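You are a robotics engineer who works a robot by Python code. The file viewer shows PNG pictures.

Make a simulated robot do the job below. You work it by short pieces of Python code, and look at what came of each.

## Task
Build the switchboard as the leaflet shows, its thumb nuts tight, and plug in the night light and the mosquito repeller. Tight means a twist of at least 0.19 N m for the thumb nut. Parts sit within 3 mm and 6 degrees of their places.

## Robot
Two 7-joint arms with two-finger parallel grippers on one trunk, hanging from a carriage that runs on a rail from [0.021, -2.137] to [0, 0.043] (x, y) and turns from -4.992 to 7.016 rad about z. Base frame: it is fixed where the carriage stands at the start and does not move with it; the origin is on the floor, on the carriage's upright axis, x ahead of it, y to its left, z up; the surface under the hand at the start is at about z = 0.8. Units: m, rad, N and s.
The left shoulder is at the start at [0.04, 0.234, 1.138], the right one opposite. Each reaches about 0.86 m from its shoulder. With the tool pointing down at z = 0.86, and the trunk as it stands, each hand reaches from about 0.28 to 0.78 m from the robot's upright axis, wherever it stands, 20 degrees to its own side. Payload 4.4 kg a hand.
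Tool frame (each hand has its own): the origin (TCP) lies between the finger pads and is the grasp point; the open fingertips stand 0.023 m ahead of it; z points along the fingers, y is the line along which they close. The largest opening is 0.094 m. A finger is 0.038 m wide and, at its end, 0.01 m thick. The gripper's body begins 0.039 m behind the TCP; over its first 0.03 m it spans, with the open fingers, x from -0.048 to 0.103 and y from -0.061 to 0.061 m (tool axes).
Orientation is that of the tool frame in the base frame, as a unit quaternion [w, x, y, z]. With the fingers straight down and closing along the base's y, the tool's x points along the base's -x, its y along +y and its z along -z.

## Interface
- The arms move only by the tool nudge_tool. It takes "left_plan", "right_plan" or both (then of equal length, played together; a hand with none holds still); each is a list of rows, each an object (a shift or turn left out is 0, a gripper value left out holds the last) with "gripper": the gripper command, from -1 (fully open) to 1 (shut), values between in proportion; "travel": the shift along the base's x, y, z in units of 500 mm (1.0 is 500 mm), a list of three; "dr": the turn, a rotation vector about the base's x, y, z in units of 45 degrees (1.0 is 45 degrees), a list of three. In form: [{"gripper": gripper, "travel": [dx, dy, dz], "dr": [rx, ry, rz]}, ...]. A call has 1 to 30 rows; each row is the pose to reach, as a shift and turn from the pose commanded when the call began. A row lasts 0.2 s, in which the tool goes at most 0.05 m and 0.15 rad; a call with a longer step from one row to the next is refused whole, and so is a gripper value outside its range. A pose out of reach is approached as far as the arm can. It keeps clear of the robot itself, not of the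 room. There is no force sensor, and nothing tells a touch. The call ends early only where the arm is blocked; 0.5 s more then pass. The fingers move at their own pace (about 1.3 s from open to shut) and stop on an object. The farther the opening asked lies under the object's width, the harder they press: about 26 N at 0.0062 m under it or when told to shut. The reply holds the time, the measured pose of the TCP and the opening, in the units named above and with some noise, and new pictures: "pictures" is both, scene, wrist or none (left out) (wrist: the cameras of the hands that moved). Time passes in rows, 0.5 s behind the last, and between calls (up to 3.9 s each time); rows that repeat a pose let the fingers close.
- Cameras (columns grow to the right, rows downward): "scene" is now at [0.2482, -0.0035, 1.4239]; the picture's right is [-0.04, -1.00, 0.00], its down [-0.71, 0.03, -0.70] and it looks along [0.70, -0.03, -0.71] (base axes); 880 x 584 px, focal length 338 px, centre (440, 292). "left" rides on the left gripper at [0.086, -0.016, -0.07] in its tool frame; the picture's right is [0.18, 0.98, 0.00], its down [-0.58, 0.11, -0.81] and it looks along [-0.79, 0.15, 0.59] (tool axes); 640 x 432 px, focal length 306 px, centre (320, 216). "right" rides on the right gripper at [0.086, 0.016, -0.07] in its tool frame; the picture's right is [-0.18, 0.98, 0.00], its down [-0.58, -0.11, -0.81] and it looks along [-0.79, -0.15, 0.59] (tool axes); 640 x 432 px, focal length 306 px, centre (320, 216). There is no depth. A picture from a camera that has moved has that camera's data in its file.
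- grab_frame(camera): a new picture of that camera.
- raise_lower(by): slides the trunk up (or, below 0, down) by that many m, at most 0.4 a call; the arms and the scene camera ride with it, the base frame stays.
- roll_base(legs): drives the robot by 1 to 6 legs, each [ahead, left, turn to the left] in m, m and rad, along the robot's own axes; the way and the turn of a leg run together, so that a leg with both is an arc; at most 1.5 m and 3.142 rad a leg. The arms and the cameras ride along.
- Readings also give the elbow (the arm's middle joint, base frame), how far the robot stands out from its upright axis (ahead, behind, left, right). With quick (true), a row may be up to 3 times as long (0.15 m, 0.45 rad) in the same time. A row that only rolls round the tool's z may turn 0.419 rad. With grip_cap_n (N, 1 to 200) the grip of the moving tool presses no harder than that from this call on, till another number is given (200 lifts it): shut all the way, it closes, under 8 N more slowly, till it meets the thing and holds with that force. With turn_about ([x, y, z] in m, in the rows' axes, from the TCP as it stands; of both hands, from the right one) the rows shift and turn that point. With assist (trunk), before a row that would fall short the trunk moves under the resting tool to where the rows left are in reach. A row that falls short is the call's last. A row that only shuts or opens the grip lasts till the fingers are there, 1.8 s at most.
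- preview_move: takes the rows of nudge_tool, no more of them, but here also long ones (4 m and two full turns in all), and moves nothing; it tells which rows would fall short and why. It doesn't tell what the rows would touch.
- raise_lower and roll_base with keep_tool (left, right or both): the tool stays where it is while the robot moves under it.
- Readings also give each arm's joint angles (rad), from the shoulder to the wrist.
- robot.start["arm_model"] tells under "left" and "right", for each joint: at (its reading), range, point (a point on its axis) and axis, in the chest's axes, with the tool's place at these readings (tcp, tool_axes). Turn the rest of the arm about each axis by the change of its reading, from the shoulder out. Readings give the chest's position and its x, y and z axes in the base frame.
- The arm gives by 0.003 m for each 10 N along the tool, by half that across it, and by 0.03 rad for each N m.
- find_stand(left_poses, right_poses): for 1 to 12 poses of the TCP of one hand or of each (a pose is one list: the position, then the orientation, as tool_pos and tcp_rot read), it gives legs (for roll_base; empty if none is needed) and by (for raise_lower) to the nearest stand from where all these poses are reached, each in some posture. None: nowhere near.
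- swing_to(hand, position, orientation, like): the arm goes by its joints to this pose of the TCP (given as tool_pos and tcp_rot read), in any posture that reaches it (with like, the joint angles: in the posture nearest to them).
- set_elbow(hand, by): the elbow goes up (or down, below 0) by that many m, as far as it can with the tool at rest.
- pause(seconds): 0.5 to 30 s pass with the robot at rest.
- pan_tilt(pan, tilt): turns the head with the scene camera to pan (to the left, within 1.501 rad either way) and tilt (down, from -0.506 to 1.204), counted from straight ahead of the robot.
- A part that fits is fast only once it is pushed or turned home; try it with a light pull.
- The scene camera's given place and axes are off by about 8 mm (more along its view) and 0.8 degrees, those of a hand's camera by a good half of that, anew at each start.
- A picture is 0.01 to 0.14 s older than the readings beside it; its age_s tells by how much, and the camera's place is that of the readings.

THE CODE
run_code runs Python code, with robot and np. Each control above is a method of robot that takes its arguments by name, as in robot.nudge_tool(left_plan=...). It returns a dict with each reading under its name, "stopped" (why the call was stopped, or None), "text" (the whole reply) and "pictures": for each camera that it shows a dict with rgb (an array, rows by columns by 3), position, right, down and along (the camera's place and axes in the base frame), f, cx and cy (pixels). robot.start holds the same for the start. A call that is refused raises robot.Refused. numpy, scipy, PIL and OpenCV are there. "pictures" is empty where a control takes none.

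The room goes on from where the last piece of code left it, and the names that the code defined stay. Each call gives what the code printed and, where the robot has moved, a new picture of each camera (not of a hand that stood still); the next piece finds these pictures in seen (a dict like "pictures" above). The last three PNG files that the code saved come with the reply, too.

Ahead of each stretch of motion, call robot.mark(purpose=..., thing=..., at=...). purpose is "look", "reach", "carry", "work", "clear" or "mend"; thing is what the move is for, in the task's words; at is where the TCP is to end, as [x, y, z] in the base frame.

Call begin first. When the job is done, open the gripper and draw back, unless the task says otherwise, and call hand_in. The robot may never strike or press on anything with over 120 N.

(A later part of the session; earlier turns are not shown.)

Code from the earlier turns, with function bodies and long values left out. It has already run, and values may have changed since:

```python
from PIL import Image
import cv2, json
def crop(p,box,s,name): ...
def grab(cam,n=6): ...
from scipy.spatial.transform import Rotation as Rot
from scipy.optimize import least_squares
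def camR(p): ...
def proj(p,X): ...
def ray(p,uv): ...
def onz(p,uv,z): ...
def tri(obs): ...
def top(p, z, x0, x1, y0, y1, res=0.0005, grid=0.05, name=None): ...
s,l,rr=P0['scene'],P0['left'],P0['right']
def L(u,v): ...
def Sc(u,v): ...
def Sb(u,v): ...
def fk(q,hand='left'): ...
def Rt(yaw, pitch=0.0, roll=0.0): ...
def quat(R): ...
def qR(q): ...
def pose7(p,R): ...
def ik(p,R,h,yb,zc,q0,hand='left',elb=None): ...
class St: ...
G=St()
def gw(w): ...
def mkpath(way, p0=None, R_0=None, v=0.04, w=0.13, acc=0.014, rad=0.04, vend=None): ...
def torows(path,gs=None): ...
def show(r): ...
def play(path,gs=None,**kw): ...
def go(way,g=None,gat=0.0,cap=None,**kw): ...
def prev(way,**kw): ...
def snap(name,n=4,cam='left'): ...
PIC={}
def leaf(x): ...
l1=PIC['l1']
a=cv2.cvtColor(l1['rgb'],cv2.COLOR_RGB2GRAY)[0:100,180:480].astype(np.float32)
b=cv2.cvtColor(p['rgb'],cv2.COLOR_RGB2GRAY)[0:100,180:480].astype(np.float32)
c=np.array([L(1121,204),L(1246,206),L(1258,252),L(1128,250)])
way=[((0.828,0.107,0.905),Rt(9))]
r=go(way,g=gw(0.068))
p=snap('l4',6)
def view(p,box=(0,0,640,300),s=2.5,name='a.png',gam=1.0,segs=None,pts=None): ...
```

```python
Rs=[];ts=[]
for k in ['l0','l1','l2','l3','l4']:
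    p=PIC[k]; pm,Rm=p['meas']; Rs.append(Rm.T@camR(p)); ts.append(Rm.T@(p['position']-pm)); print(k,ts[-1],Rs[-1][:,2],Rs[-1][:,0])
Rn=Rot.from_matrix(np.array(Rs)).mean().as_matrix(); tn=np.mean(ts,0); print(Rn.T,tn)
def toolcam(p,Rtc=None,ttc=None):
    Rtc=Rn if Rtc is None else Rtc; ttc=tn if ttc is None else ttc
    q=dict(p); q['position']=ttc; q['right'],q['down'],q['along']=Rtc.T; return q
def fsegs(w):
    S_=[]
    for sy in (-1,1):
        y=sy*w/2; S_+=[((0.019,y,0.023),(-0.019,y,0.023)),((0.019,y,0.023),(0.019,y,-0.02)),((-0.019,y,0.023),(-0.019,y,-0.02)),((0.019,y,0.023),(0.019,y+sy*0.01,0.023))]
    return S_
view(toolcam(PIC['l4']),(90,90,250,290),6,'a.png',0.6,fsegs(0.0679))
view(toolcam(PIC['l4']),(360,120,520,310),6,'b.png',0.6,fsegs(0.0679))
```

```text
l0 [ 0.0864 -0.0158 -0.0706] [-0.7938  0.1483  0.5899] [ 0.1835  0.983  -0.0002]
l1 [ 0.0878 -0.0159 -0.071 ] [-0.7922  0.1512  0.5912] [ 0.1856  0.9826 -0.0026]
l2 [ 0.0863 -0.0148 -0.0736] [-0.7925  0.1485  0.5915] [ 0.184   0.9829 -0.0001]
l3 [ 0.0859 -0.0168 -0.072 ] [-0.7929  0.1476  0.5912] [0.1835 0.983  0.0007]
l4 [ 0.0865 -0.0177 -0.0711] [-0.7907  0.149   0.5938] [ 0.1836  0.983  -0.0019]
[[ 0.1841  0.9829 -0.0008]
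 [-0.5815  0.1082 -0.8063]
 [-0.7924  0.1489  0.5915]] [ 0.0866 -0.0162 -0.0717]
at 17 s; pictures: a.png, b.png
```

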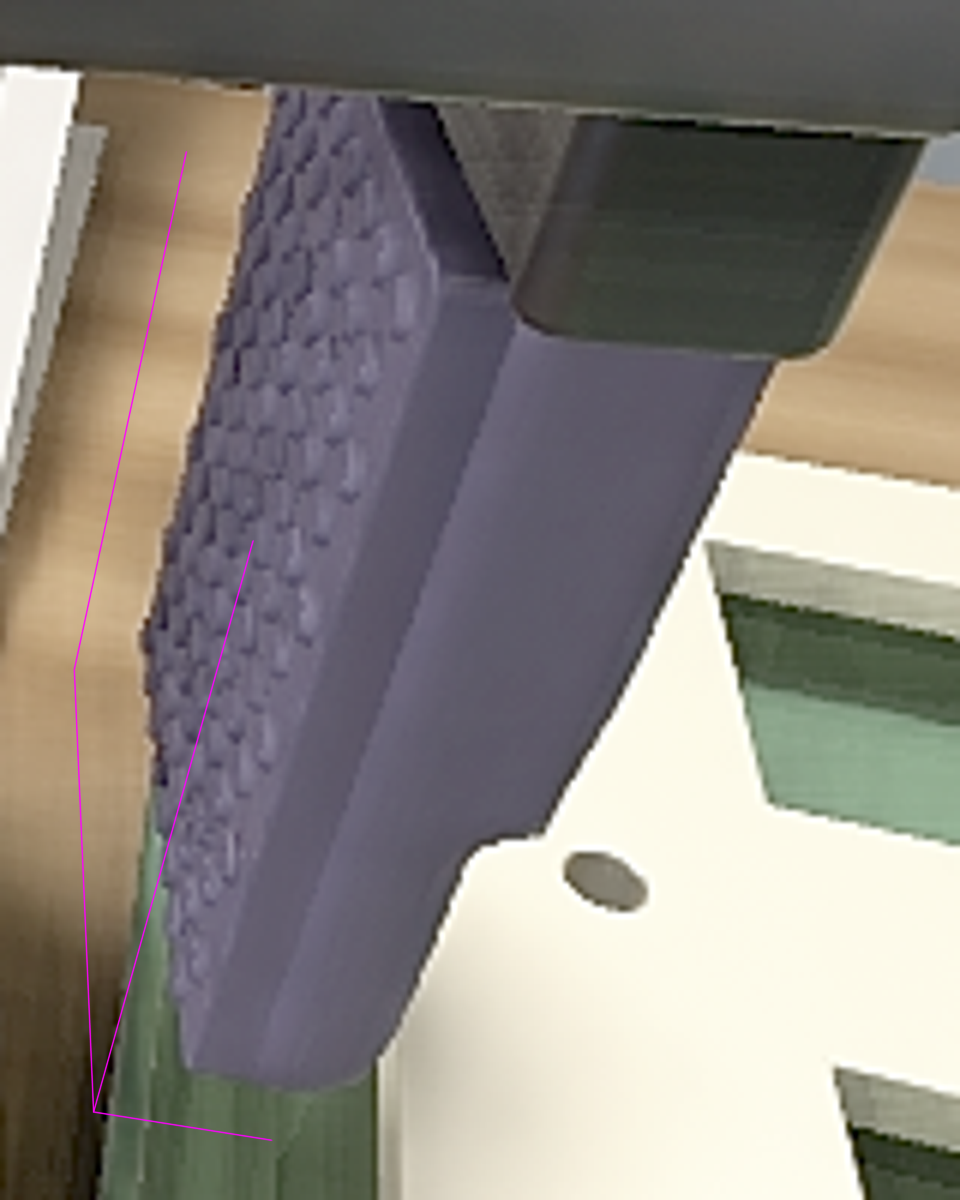

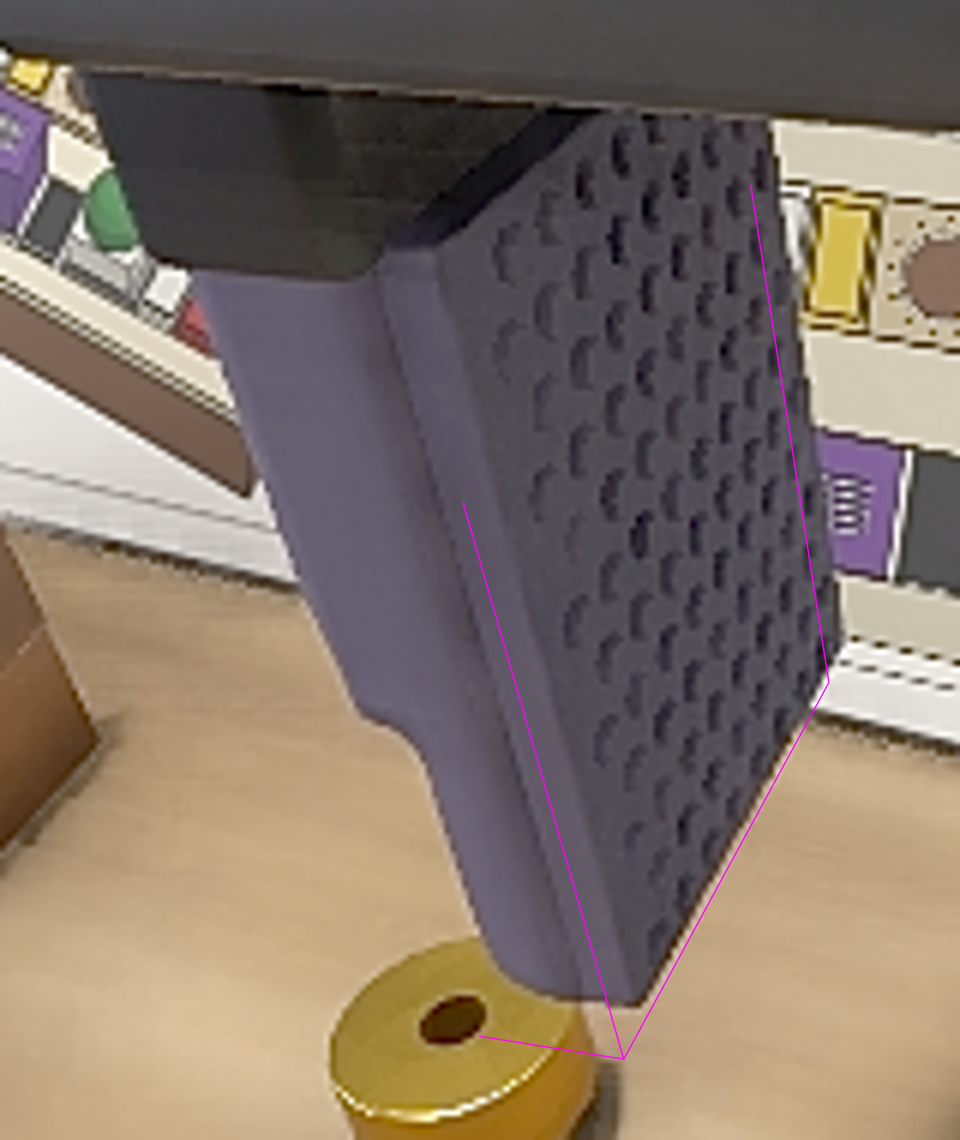

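```python
view(PIC['l4'],(230,45,370,155),10,'a.png',0.6)
view(PIC['l2'],(60,90,240,340),5,'b.png',0.5)
view(PIC['l2'],(390,130,560,360),5,'c.png',0.5)
```

```text
at 17 s; pictures: a.png, b.png, c.png
```

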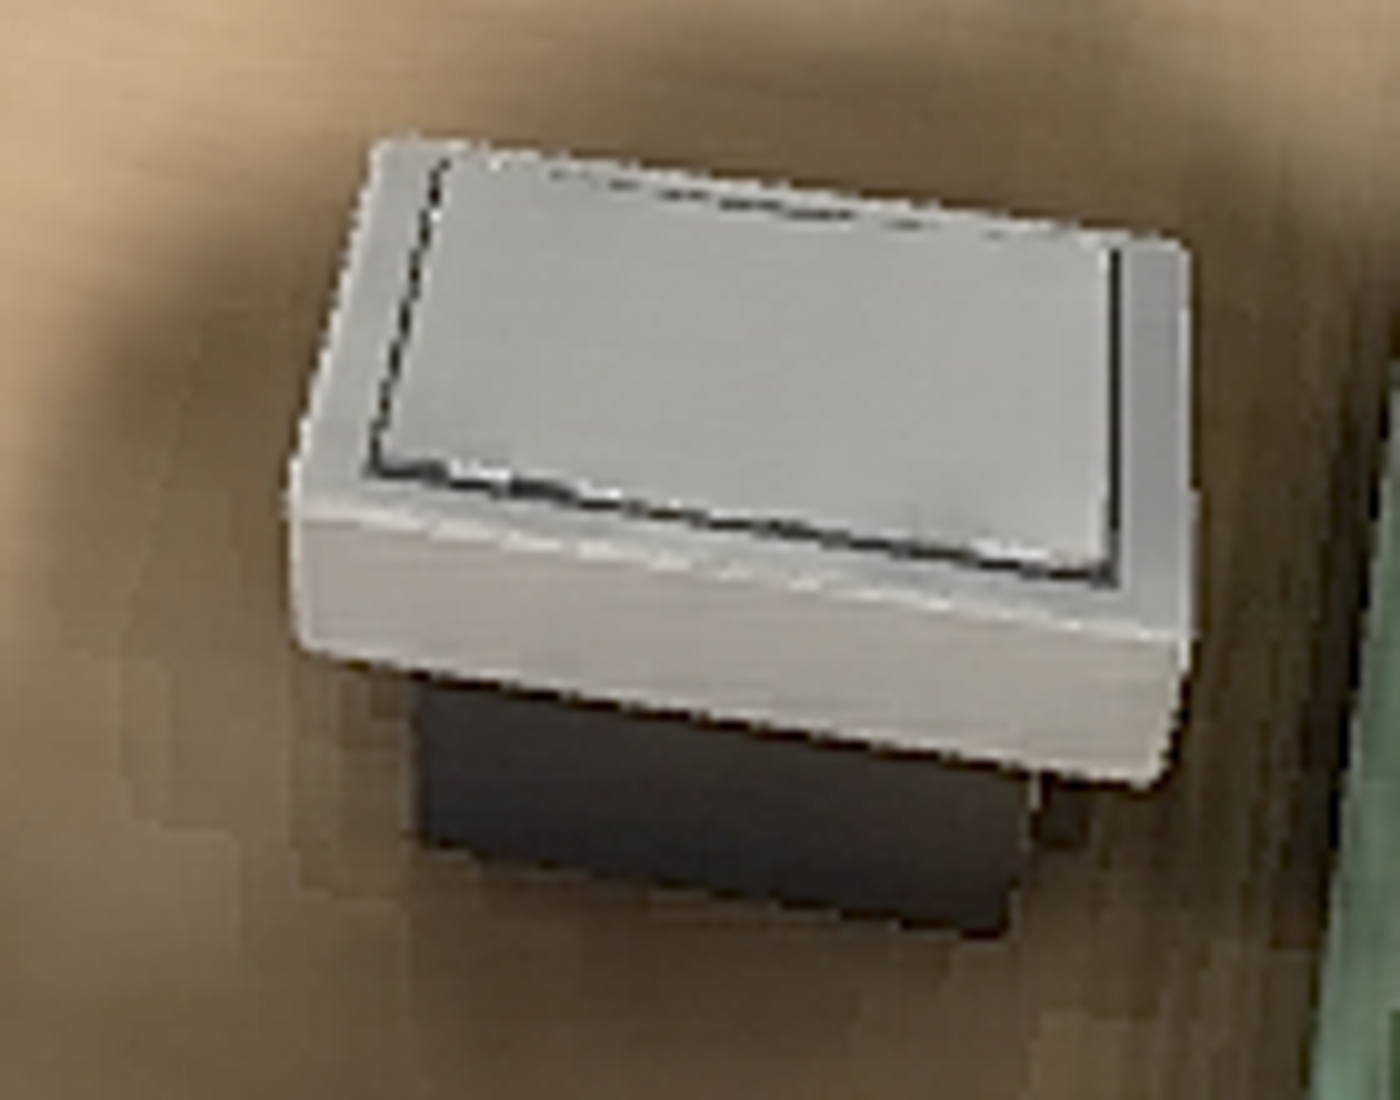

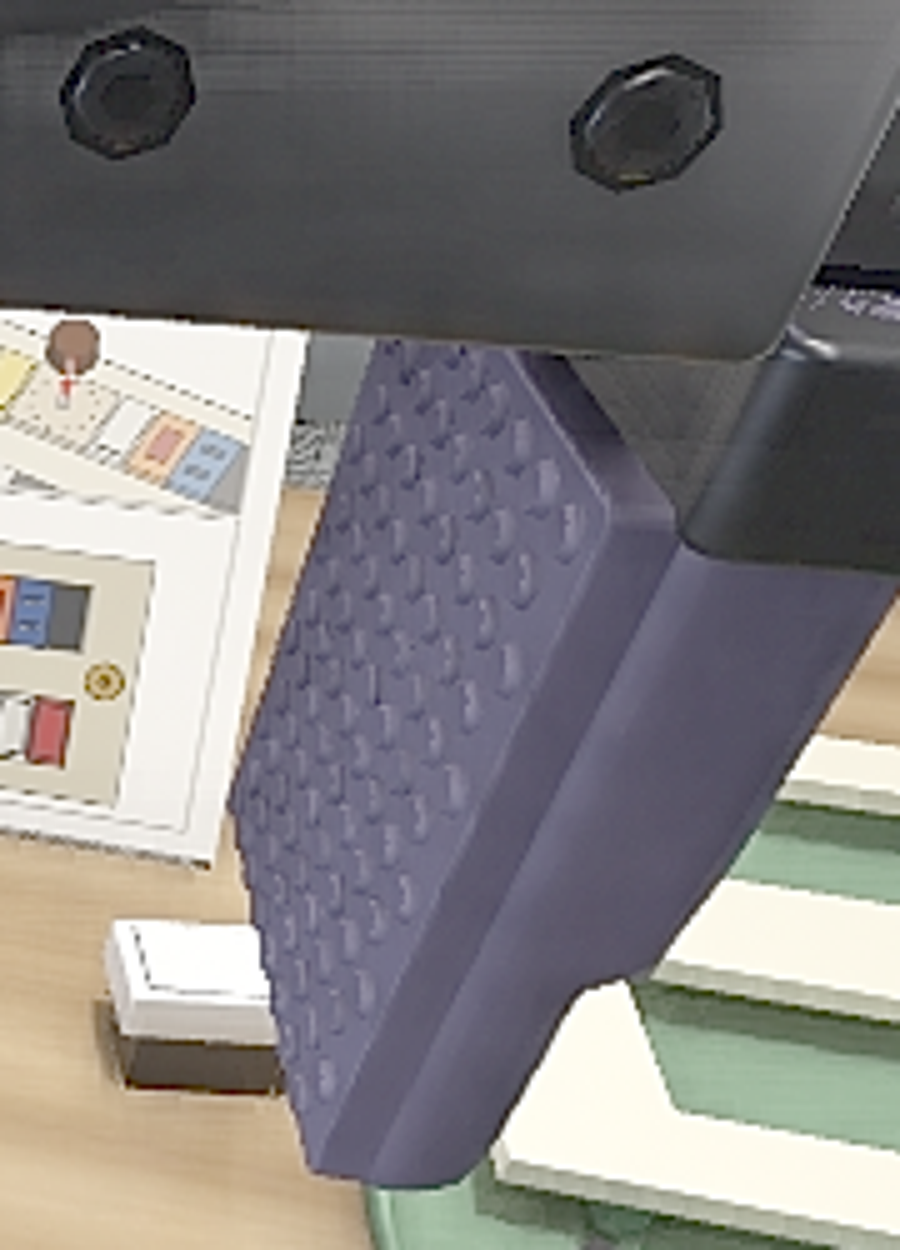

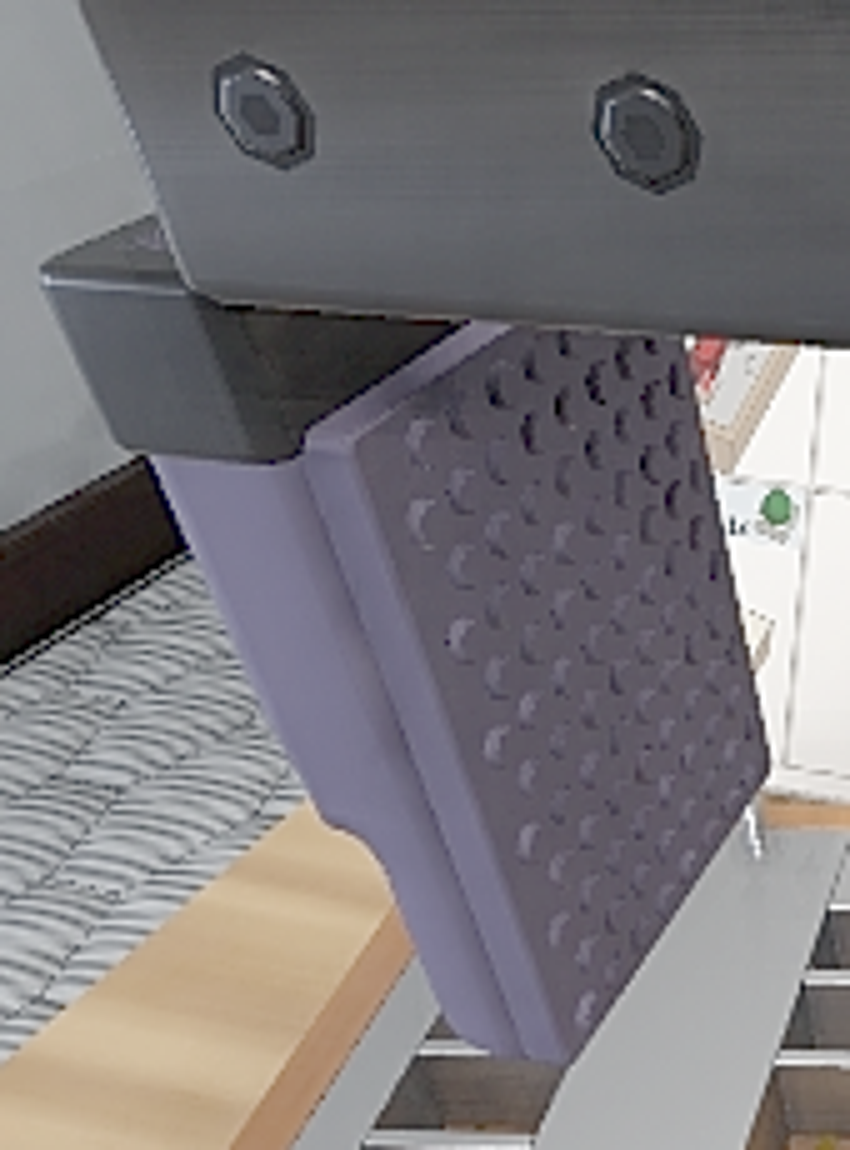

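```python
def U(box,s): return lambda u,v: np.array([box[2]-u/s,box[3]-v/s])
f4=U((0,0,640,300),2.5); f1=U((0,0,640,432),2.5); fm=U((230,45,370,155),10); fb=U((60,90,240,340),5); fc=U((390,130,560,360),5)
fa4=U((90,90,250,290),6); fb4=U((360,120,520,310),6)
FING=[(0.0679,-1,'nt',fa4(188,1066)),(0.0679,-1,'ft',fa4(145,634)),(0.0679,-1,'top',fa4(438,272)),(0.0679,1,'nt',fb4(640,1008)),(0.0679,1,'ft',fb4(846,648)),(0.0679,1,'top',fb4(437,243)),
 (0.0939,-1,'nt',fb(312,1174)),(0.0939,-1,'ft',fb(228,803)),(0.0939,-1,'top',fb(611,503)),(0.0939,1,'nt',fc(566,1068)),(0.0939,1,'ft',fc(772,772)),(0.0939,1,'top',fc(350,445))]
SCR=[(-1,0,fb(128,93)),(-1,1,fb(646,123)),(1,0,fc(647,132)),(1,1,fc(265,112))]
WP={'nut':[('l4',f4(488,399)),('l1',f1(903,700)),('l0',L(932,231))],
 'FRt':[('l4',f4(289,169)),('l1',f1(746,585)),('l0',L(722,97))],
 'lBR':[('l4',f4(950,345)),('l1',f1(1108,657)),('l0',L(1187,171)),('l2',fb(214,866))],
 'lnut':[('l4',f4(857,173)),('l1',f1(1052,567)),('l0',L(1110,57)),('l2',fb(104,681)),('l3',np.array([261.,17.5]))],
 'lknob':[('l4',f4(692,90)),('l1',f1(952,523)),('l3',np.array([490-747/5,310-1279/5]))],
 'l8knob':[('l2',fb(73,346)),('l3',np.array([490-1031/5,310-779/5])),('l0',np.array([430-1142/6,300-268/6]))],
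 'win1':[('l4',f4(1377,690)),('l1',f1(1337,780)),('l2',fb(675,1110))],
 }
MOD={'l4':[('FL',fm(380,136)),('FR',fm(1186,245)),('NL',fm(290,502)),('NR',fm(1190,637)),('NLb',fm(303,648)),('NRb',fm(1160,790)),('BL',fm(420,840)),('BR',fm(1005,937))],
 'l2':[('FL',fb(112,920)),('NL',fb(120,1000)),('NLb',fb(128,1036)),('BL',fb(126,1087))],
 'l0':[('FL',L(1121,204)),('FR',L(1246,206)),('NR',L(1258,252)),('NL',L(1128,250)),('BL',L(1130,308)),('BR',L(1228,309))]}
def fused(p):
    pm,Rm=p['meas']; Rc=camR(p)@Rn.T; pc,Rcm=p['cmd']
    R=Rot.from_matrix(np.array([Rm,Rc,Rcm])).mean(weights=[1,1,0.7]).as_matrix()
    t2=p['position']-R@np.array([0.0864,-0.0162,-0.0704]); return 0.75*pm+0.25*t2,R
def campose(p,he,d=None):
    t,R=fused(p)
    if d is not None: t=t+d[:3]; R=Rot.from_rotvec(d[3:6]).as_matrix()@R
    Rtc=Rot.from_rotvec(he[3:6]).as_matrix()@Rn
    q={'position':t+R@he[:3],'f':p['f'],'cx':p['cx'],'cy':p['cy'],'rgb':p['rgb'],'t':t,'R':R}; q['right'],q['down'],q['along']=(R@Rtc).T; return q
def tcam(p,he): return toolcam(p,Rot.from_rotvec(he[3:6]).as_matrix()@Rn,he[:3])
def Rz(a): return Rot.from_euler('z',a).as_matrix()
names=['l0','l1','l2','l3','l4']; wn=list(WP)
def modpt(m,k):
    x,y,z,a,Lh,W,H,zt=m
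    d={'FL':(W/2,Lh/2,0),'FR':(W/2,-Lh/2,0),'NL':(-W/2,Lh/2,0),'NR':(-W/2,-Lh/2,0),'NLb':(-W/2,Lh/2,-H),'NRb':(-W/2,-Lh/2,-H)}
    return d,Rz(a),np.array([x,y,z])
def res(x,verbose=False):
    he=x[:6]; fx,fz,fbias,ftop,sx,sz,sa,sb=x[6:14]; D=x[14:44].reshape(5,6); W_=x[44:44+3*len(wn)].reshape(-1,3); m=x[44+3*len(wn):]
    r=[(he[:3]-[0.0864,-0.0162,-0.0704])/0.003,he[3:]/0.006,[(fx-0.019)/0.0005,(fz-0.023)/0.0004,fbias/0.002],(D[:,:3]/0.0005).ravel(),(D[:,3:]/0.0017).ravel()]
    tc=tcam(PIC['l0'],he); rf=[]
    for w,sy,k,uv in FING:
        y=sy*(w/2+fbias); X={'nt':(fx,y,fz),'ft':(-fx,y,fz),'top':(fx,y,ftop)}[k]; rf.append(proj(tc,X)-uv)
    for sy,k,uv in SCR: rf.append(proj(tc,(sx,sy*(sa,sb)[k],sz))-uv)
    r.append(np.ravel(rf)/0.5)
    C={n:campose(PIC[n],he,D[i]) for i,n in enumerate(names)}; rw=[]
    for i,k in enumerate(wn):
        for n,uv in WP[k]: rw.append(proj(C[n],W_[i])-uv)
    r.append(np.ravel(rw)/0.5)
    d,Rm,o=modpt(m[:8],0); d['BL']=(-m[9]/2,m[8]/2,m[7]-m[2]); d['BR']=(-m[9]/2,-m[8]/2,m[7]-m[2]); rm=[]
    for n,ob in MOD.items():
        for k,uv in ob: rm.append(proj(C[n],o+Rm@np.array(d[k]))-uv)
    r.append(np.ravel(rm)/0.5); r.append([(m[9]-0.02)/0.002])
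    if verbose: print('fing',np.round(rf,1).tolist(),'\nworld',np.round(rw,1).tolist(),'\nmod',np.round(rm,1).tolist())
    return np.concatenate(r)
x0=np.r_[0.0864,-0.0162,-0.0704,0,0,0,0.019,0.023,0,-0.035,0.025,-0.05,0.02,0.04,np.zeros(30),np.ravel([tri([(PIC[n],uv) for n,uv in WP[k]])[0] for k in wn]),0.838,0.1,0.84,0.16,0.045,0.024,0.012,0.80,0.036,0.02]
sol=least_squares(res,x0,x_scale=0.001); x=sol.x; res(x,True); sd=np.sqrt(np.diag(np.linalg.inv(sol.jac.T@sol.jac)))
print('cost',sol.cost,'he',x[:6],sd[:6]); print('fing',x[6:14]); print(x[14:44].reshape(5,6)); print(dict(zip(wn,x[44:44+3*len(wn)].reshape(-1,3)))); print('mod',x[-10:],sd[-10:])
HE=x[:6].copy()
```

```text
fing [[0.2, -0.5], [-0.3, -0.4], [-0.2, -0.3], [-0.1, -0.3], [0.6, 0.4], [0.2, -1.0], [0.7, 0.4], [-0.2, 0.8], [-0.1, -0.2], [-1.3, 0.3], [0.1, -0.1], [0.3, 1.3], [0.0, 0.1], [-0.0, 0.5], [0.0, -0.4], [-0.0, -0.3]] 
world [[-0.0, -0.1], [0.2, 0.3], [-0.2, -0.1], [0.1, -0.4], [-0.2, 0.4], [0.2, 0.5], [-0.0, -0.2], [0.1, -0.3], [0.3, 0.1], [-0.3, 0.6], [-0.1, 0.2], [0.2, -0.1], [0.0, 0.0], [0.1, -0.2], [-0.0, -0.1], [-0.2, 0.3], [0.1, -0.3], [0.1, -0.1], [0.1, 0.1], [-0.1, -0.0], [-0.0, 0.0], [0.1, 0.0], [-0.0, -0.2], [-0.2, 0.2]] 
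mod [[-0.4, 0.0], [-0.3, -0.1], [0.2, 0.2], [-0.3, -0.3], [0.5, 0.1], [0.1, 0.3], [0.3, 0.3], [-0.3, -0.1], [0.4, -0.1], [-1.9, 0.2], [2.0, -0.2], [0.2, -0.1], [-0.2, -0.3], [1.4, -0.2], [-0.1, 0.0], [-1.8, -0.1], [-1.1, -0.1], [1.3, -0.1]]
cost 59.810936213060835 he [ 0.0865 -0.0131 -0.066  -0.0011 -0.0066 -0.0005] [0.0005 0.0002 0.0007 0.0009 0.002  0.0014]
fing [ 0.0184  0.0229  0.001  -0.0289  0.0257 -0.0484  0.0219  0.0398]
[[-0.0001 -0.0002 -0.0002  0.0002  0.0012 -0.0004]
 [-0.0001  0.0002 -0.0002  0.0014  0.001  -0.0001]
 [ 0.0001  0.0002  0.0002  0.0001 -0.0009  0.0009]
 [-0.0003 -0.     -0.0003  0.      0.0007 -0.0001]
 [ 0.0004 -0.0003  0.0005 -0.0003 -0.0007 -0.0003]]
{'nut': array([0.8382, 0.1958, 0.8206]), 'FRt': array([0.8738, 0.2867, 0.8474]), 'lBR': array([0.9093, 0.0917, 0.8064]), 'lnut': array([0.9325, 0.1285, 0.8448]), 'lknob': array([0.9402, 0.1857, 0.8593]), 'l8knob': array([0.9788, 0.1508, 0.9222]), 'win1': array([0.8309, 0.0077, 0.8292])}
mod [0.8443 0.1012 0.8335 0.1675 0.0452 0.024  0.0131 0.8004 0.0336 0.0208] [0.001  0.0004 0.0012 0.0047 0.0003 0.0003 0.0004 0.0015 0.0004 0.0012]
at 17 s; pictures: none, as the robot has not moved
```

```python
from scipy.ndimage import map_coordinates
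X0=x.copy(); DD={n:X0[14:44].reshape(5,6)[i] for i,n in enumerate(names)}
def C(n): return campose(PIC[n],HE,DD.get(n))
top(C('l0'),0.847,0.55,0.90,0.20,0.48,0.0003,name='a.png')
top(C('l2'),0.847,0.60,0.90,0.20,0.48,0.0003,name='b.png');
```

```text
at 17 s; pictures: a.png, b.png
```

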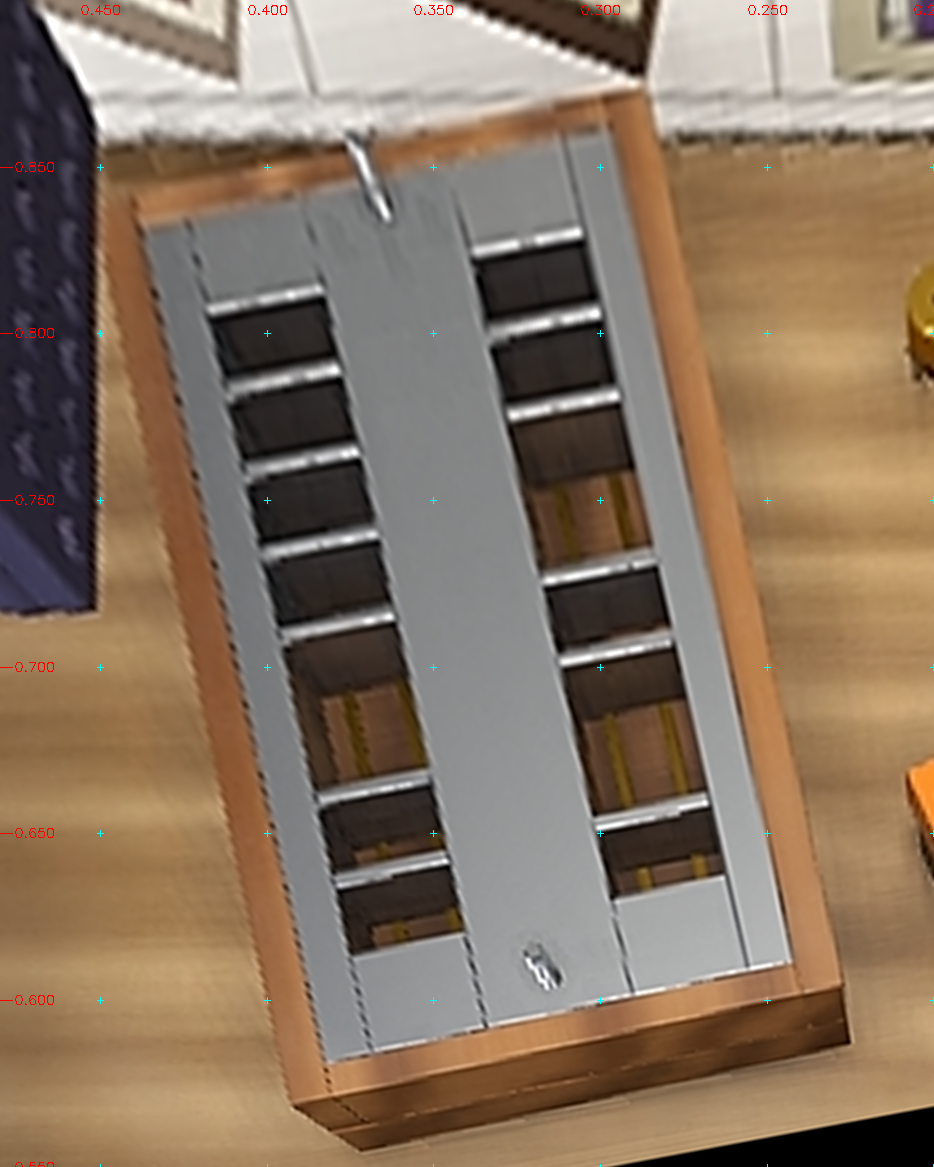

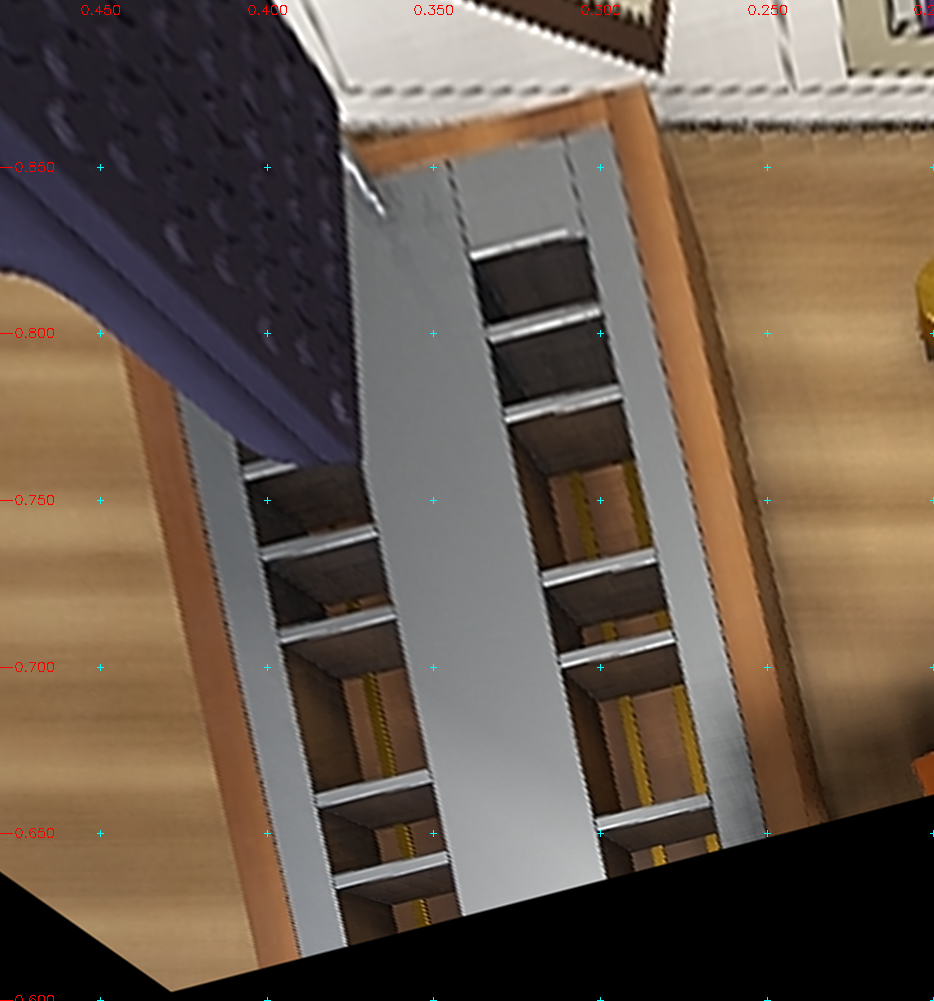

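```python
def handmask(w,he=None,extra=None):
    tc=tcam(PIC['l0'],HE if he is None else he); m=np.zeros((432,640),np.uint8)
    def hull(P_):
        uv=proj(tc,np.array(P_)); cv2.fillConvexPoly(m,cv2.convexHull(np.round(uv).astype(np.int32)),1)
    for sy in(-1,1):
        hull([(x_,sy*(w/2+y_),z_) for x_ in(-0.019,0.019) for y_,z_ in((0,0.023),(0.011,0.023),(0.012,0.0),(0,-0.03))])
        hull([(x_,sy*(w/2+y_),z_) for x_ in(-0.019,0.019) for y_,z_ in((0,0.003),(0.0165,0.003),(0.019,-0.03),(0,-0.03))])
        hull([(x_,sy*(w/2+y_),z_) for x_ in(-0.024,0.024) for y_,z_ in((0.003,-0.025),(0.022,-0.025),(0.022,-0.04),(0.003,-0.04))])
    cv2.fillConvexPoly(m,np.array([[85,265],[525,298],[640,432],[0,432]],np.int32),1)
    if extra is not None:
        for e in extra: hull(e)
    return cv2.dilate(m,np.ones((7,7),np.uint8))
def edgeobs(cam,segs,mask=None,r=3.0,step=7,ming=6):
    # segs: list of (A,B,pol) ; pol: weight vector/scalar for gradient along normal n=(-dy,dx) of the image segment, 0: any
    im=cam['rgb'].astype(np.float32); im=255*(im/255)**0.7; out=[]
    ts=np.arange(-r-1.5,r+1.51,0.25)
    for i,(A,B,out_dir,pol) in enumerate(segs):
        A=np.array(A);B=np.array(B)
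        if min(((np.array([A,B])-cam['position'])@cam['along']))<0.02: continue
        ua,ub=proj(cam,np.array([A,B])); Ln=np.linalg.norm(ub-ua)
        if Ln<4: continue
        d=(ub-ua)/Ln; n=np.array([-d[1],d[0]])
        M=(A+B)/2
        if (proj(cam,M+1e-3*np.array(out_dir))-proj(cam,M))@n<0: n=-n
        k=max(1,min(40,int(Ln/step)))
        for j in range(k):
            f=0.06+0.88*(j+0.5)/k; X=A+(B-A)*f; u=proj(cam,X); hl=min(step,0.88*Ln/k)/2
            if not(r+hl+2<u[0]<im.shape[1]-r-hl-2 and r+hl+2<u[1]<im.shape[0]-r-hl-2): continue
            al=np.linspace(-hl,hl,7); Pp=u+ts[:,None,None]*n+al[None,:,None]*d
            if mask is not None and mask[Pp[len(ts)//2,:,1].astype(int),Pp[len(ts)//2,:,0].astype(int)].any(): continue
            pr=np.stack([map_coordinates(im[...,c],[Pp[...,1]-0.5,Pp[...,0]-0.5],order=1,mode='nearest').mean(1) for c in range(3)],1)
            g=(pr[6:]-pr[:-6]); tt=ts[3:-3]
            if np.isscalar(pol): gg=np.linalg.norm(g,axis=1)/1.732 if pol==0 else pol*g.mean(1)
            else: gg=g@np.array(pol)
            sc=gg*np.exp(-0.5*(tt/(r*1.0))**2); b=int(np.argmax(sc))
            while 0<b<len(gg)-1 and max(gg[b-1],gg[b+1])>gg[b]: b+=1 if gg[b+1]>gg[b-1] else -1
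            if b<=1 or b>=len(gg)-2 or gg[b]<ming: continue
            lo=b;hi=b
            while lo>0 and gg[lo-1]>0.6*gg[b] and b-lo<6: lo-=1
            while hi<len(gg)-1 and gg[hi+1]>0.6*gg[b] and hi-b<6: hi+=1
            ww=gg[lo:hi+1]-0.6*gg[b]; t0=(ww*tt[lo:hi+1]).sum()/ww.sum()
            out.append((i,f,u+t0*n,n,gg[b]))
    return out
def edgeres(cam,segs,ob):
    if not ob: return np.zeros(0)
    A=np.array([segs[o[0]][0] for o in ob]);B=np.array([segs[o[0]][1] for o in ob]); u=np.array([o[2] for o in ob]); n=np.array([o[3] for o in ob]); f=np.array([o[1] for o in ob])[:,None]
    return ((proj(cam,A+(B-A)*f)-u)*n).sum(1)
BT=[0,1,2,4,5,6,7,8]; BB=[0,1,3,4,6,7,8]
BD=dict(P=0.025,V=0.041,Ws=0.035,T=0.003,t=0.002,Li=0.256,Wi=0.144,Lo=0.276,Wo=0.168)
def boxT(b): return Rz(b[3]),np.array(b[:3])
def boxsegs(b,D,cam,filled=(),outer=True):
    R,o=boxT(b); c=R.T@(cam['position']-o); S_=[]; ex,ey=R[:,0],R[:,1]; W=lambda u,v,z:o+R@np.array([u,v,z])
    for row,(bs,sv) in enumerate(((BT,1),(BB,-1))):
        v0=sv*D['V']-D['Ws']/2; v1=v0+D['Ws']
        for i in range(len(bs)-1):
            if (row,i) in filled: continue
            u0=(bs[i]-4)*D['P']+D['T']/2; u1=(bs[i+1]-4)*D['P']-D['T']/2
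            z=-D['t'] if c[0]>u0 else 0; S_.append((W(u0,v0+0.003,z),W(u0,v1-0.003,z),-ex,1))
            z=-D['t'] if c[0]<u1 else 0; S_.append((W(u1,v0+0.003,z),W(u1,v1-0.003,z),ex,1))
            if c[1]<v0+0.002: S_.append((W(u0+0.003,v0,0),W(u1-0.005,v0,0),-ey,1))
            if c[1]>v1-0.002: S_.append((W(u0+0.003,v1,0),W(u1-0.005,v1,0),ey,1))
    if outer:
        a,b_=D['Li']/2,D['Wi']/2; rb=(1,0,-1)
        S_+=[(W(-a,-b_,0),W(a,-b_,0),-ey,rb),(W(-a,b_,0),W(a,b_,0),ey,rb),(W(-a,-b_,0),W(-a,b_,0),-ex,rb),(W(a,-b_,0),W(a,b_,0),ex,rb)]
    return S_
keys=['P','V','Ws','T','t','Li','Wi']
def fitbox_multi(ns,b0,D0,masks,filled={},rs=(4,2.5,1.5),sig=0.4):
    x=np.r_[b0,[D0[k] for k in keys],np.ravel([DD.get(n,np.zeros(6)) for n in ns])]
    un=lambda x:(x[:4],{**D0,**dict(zip(keys,x[4:4+len(keys)]))},x[4+len(keys):].reshape(-1,6))
    for r_ in rs:
        b,D,dd=un(x); cams=[campose(PIC[n],HE,dd[i]) for i,n in enumerate(ns)]
        obs=[edgeobs(c,boxsegs(b,D,c,filled.get(n,())),masks[n],r_) for c,n in zip(cams,ns)]
        def f(x):
            b,D,dd=un(x); r=[(dd[:,:3]/0.0005).ravel()*2,(dd[:,3:]/0.0017).ravel()*2,[(D['t']-0.002)/0.001,(D['Ws']-0.035)/0.002]]
            for i,n in enumerate(ns):
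                c=campose(PIC[n],HE,dd[i]); e=edgeres(c,boxsegs(b,D,cams[i],filled.get(n,())),obs[i])/sig; r.append(e/(1+(e/2)**2)**0.25)
            return np.concatenate(r)
        sol=least_squares(f,x,x_scale=0.001); x=sol.x
        print(r_,[len(o) for o in obs],'rms',np.sqrt(np.mean(sol.fun**2))*sig)
    return un(x)+(obs,)
MASK={n:handmask(PIC[n]['w']) for n in names}
b,D,dd,obs=fitbox_multi(['l0','l1','l2'],[0.721,0.339,0.847,np.radians(12.5)],BD,MASK); print(b,np.degrees(b[3]),D,dd)
BOX=b.copy(); BD=D
c=campose(PIC['l2'],HE,dd[2]); view(c,(330,0,600,220),5,'a.png',0.7,[s_[:2] for s_ in boxsegs(b,D,c)],[o[2] for o in obs[2]])
```

```text
4 [148, 163, 163] rms 0.14629098379173905
2.5 [150, 166, 165] rms 0.14259126347949574
1.5 [150, 167, 166] rms 0.1423789889364722
[0.7203 0.3383 0.8493 0.217 ] 12.434989063381677 {'P': np.float64(0.024957432828678947), 'V': np.float64(0.03989293915090224), 'Ws': np.float64(0.03557155133792779), 'T': np.float64(0.003578785469422619), 't': np.float64(0.0009749732851025332), 'Li': np.float64(0.2556703468919173), 'Wi': np.float64(0.14342140292249242), 'Lo': 0.276, 'Wo': 0.168} [[-0.0001 -0.0004 -0.0001 -0.0015  0.0004 -0.0003]
 [ 0.0002  0.0004 -0.0002  0.0001  0.0008 -0.0005]
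 [-0.      0.      0.0002 -0.     -0.0003  0.0002]]
at 17 s; pictures: a.png
```

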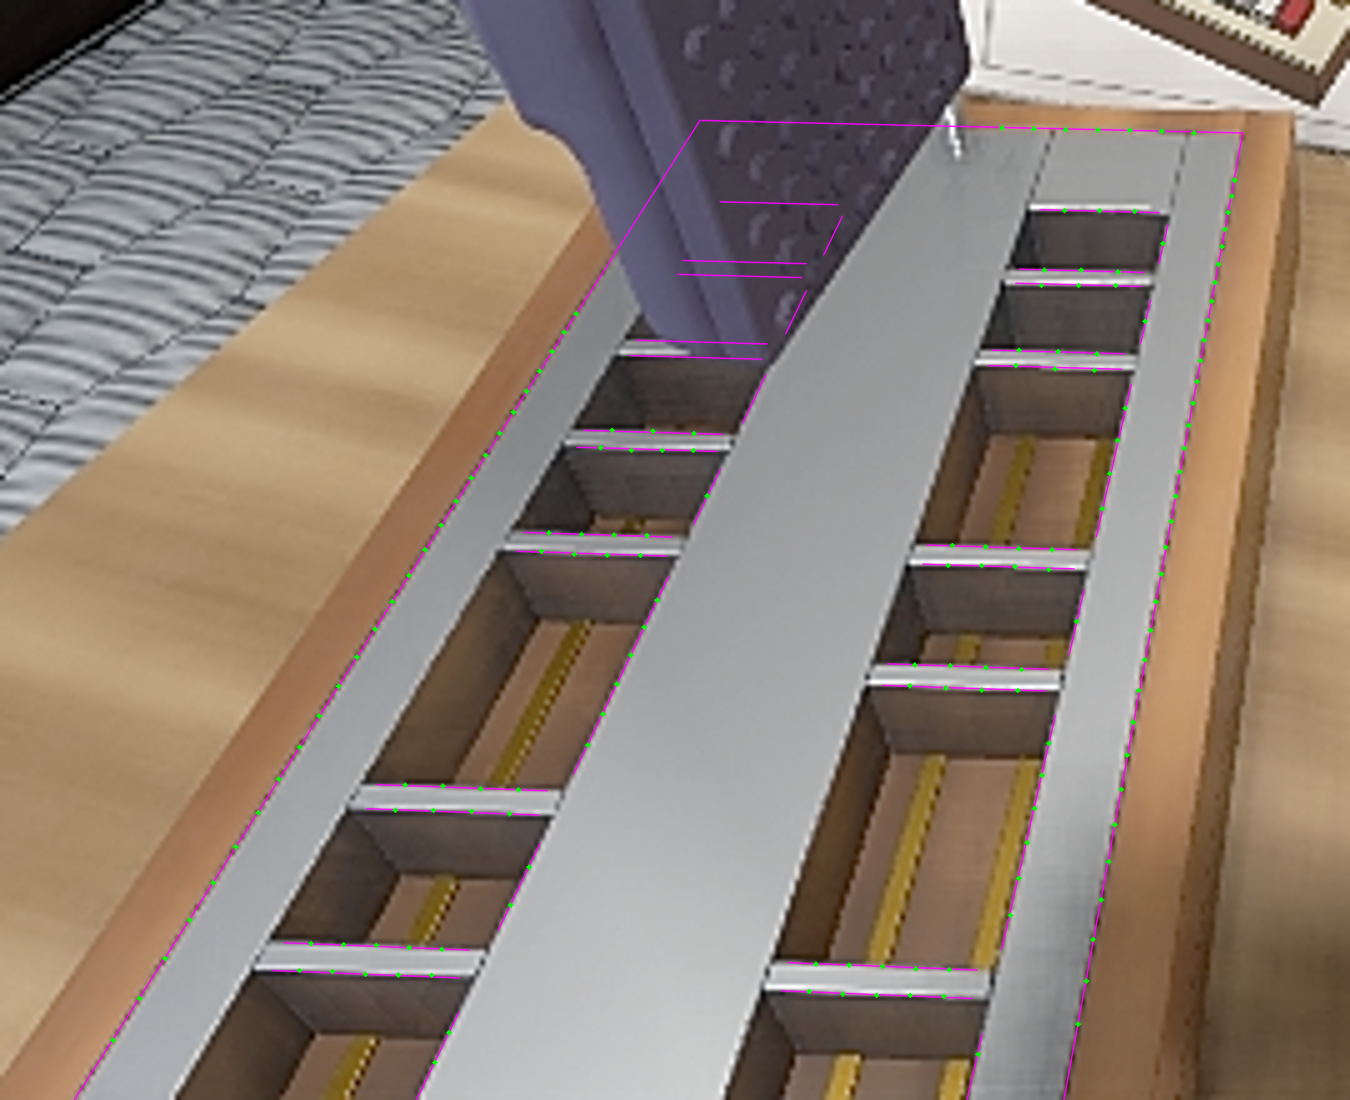

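```python
BD.update(P=0.025,V=0.040,Li=0.256,Wi=0.1438)
def slot(row,i,b=None):
    b=BOX if b is None else b; bs=(BT,BB)[row]; R,o=boxT(b)
    return o+R@np.array([((bs[i]+bs[i+1])/2-4)*BD['P'],(1,-1)[row]*BD['V'],0])
def ex(a): return np.array([np.cos(a),np.sin(a),0])
def Z(z): return np.array([0,0,z])
def grip(g,cap=None):
    return play([(G.p.copy(),G.R.copy(),0)],[g],**({} if cap is None else {'grip_cap_n':cap}))
m=X0[-10:]; c4=C('l4'); off=G.p-c4['t']; print(off)
tp=m[:3]+0.0085*ex(m[3])+Z(-0.013+0.0025+0.023)+off; Rg=Rt(np.degrees(m[3])); print(tp)
r=go([(tp+Z(0.025),Rg),(tp,Rg)],g=gw(0.060),v=0.025,acc=0.010,vend=0.006,rad=0.015)
p=snap('l5',4); view(p,(100,40,540,300),3,'a.png',0.7)
```

```text
[-0.0002  0.0004  0.0008]
[0.8525 0.103  0.8468]
t 18.8 stopped None cmd [0.8525 0.103  0.8468] err mm [0.2 0.7 1.2] rot deg [-0.1  -0.12 -0.42] w 0.06 q [1.164, 1.525, -1.353, 1.065, 1.648, -1.396, 0.712] chest z 1.0752
at 19 s; pictures: scene, left, a.png
```

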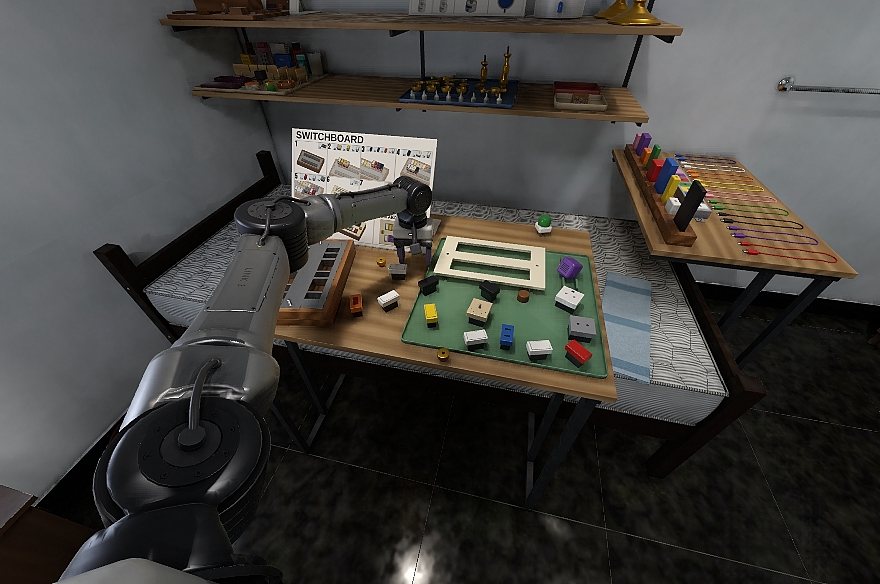

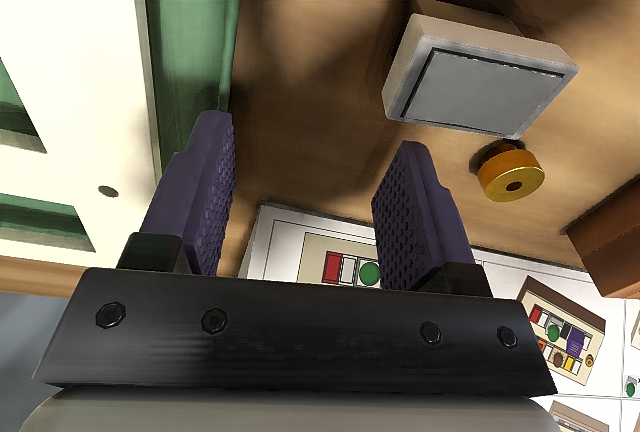

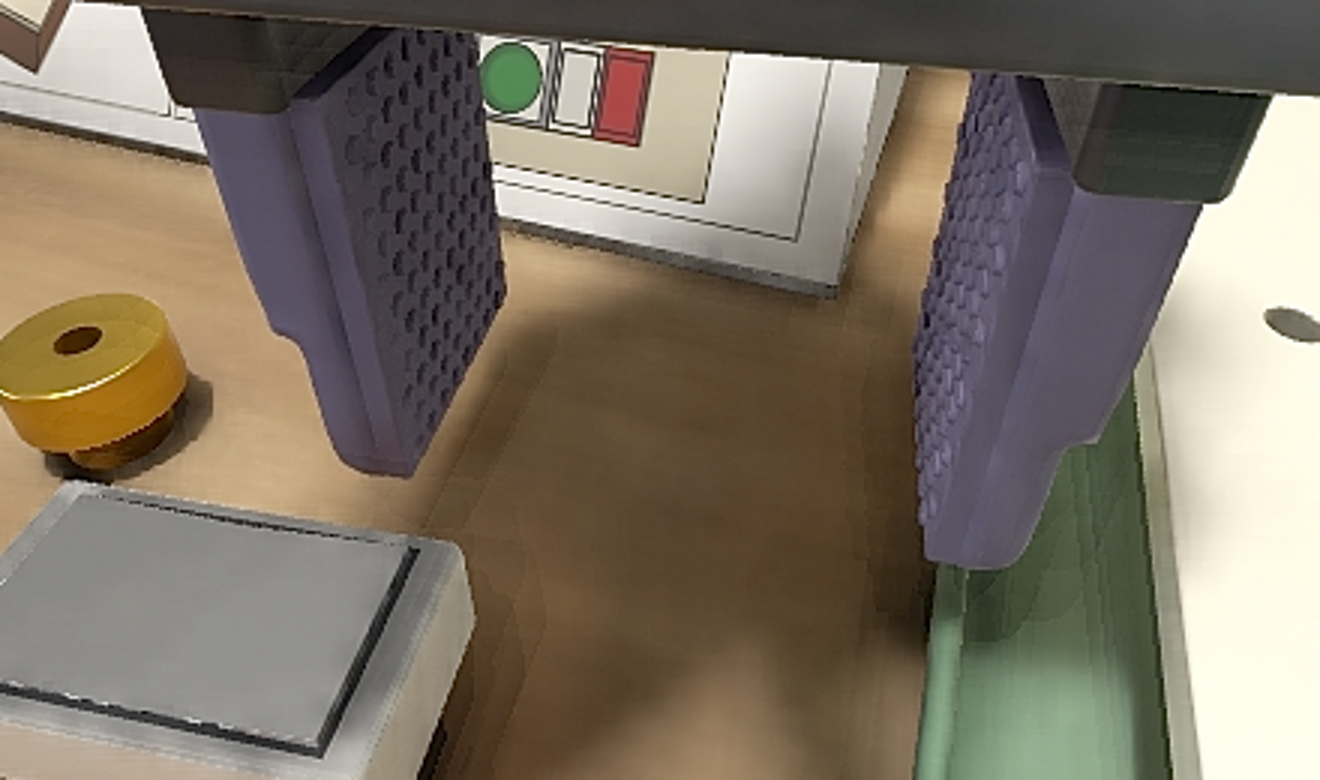

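```python
f5=view(PIC['l5'],(370,0,600,160),6,'a.png',0.7)
s3=grab('scene',2); PIC['s3']=s3
crop(s3,(230,200,630,400),4,'b.png'); crop(PIC['s2'],(230,200,630,400),4,'c.png')
```

```text
at 19 s; pictures: a.png, b.png, c.png
```

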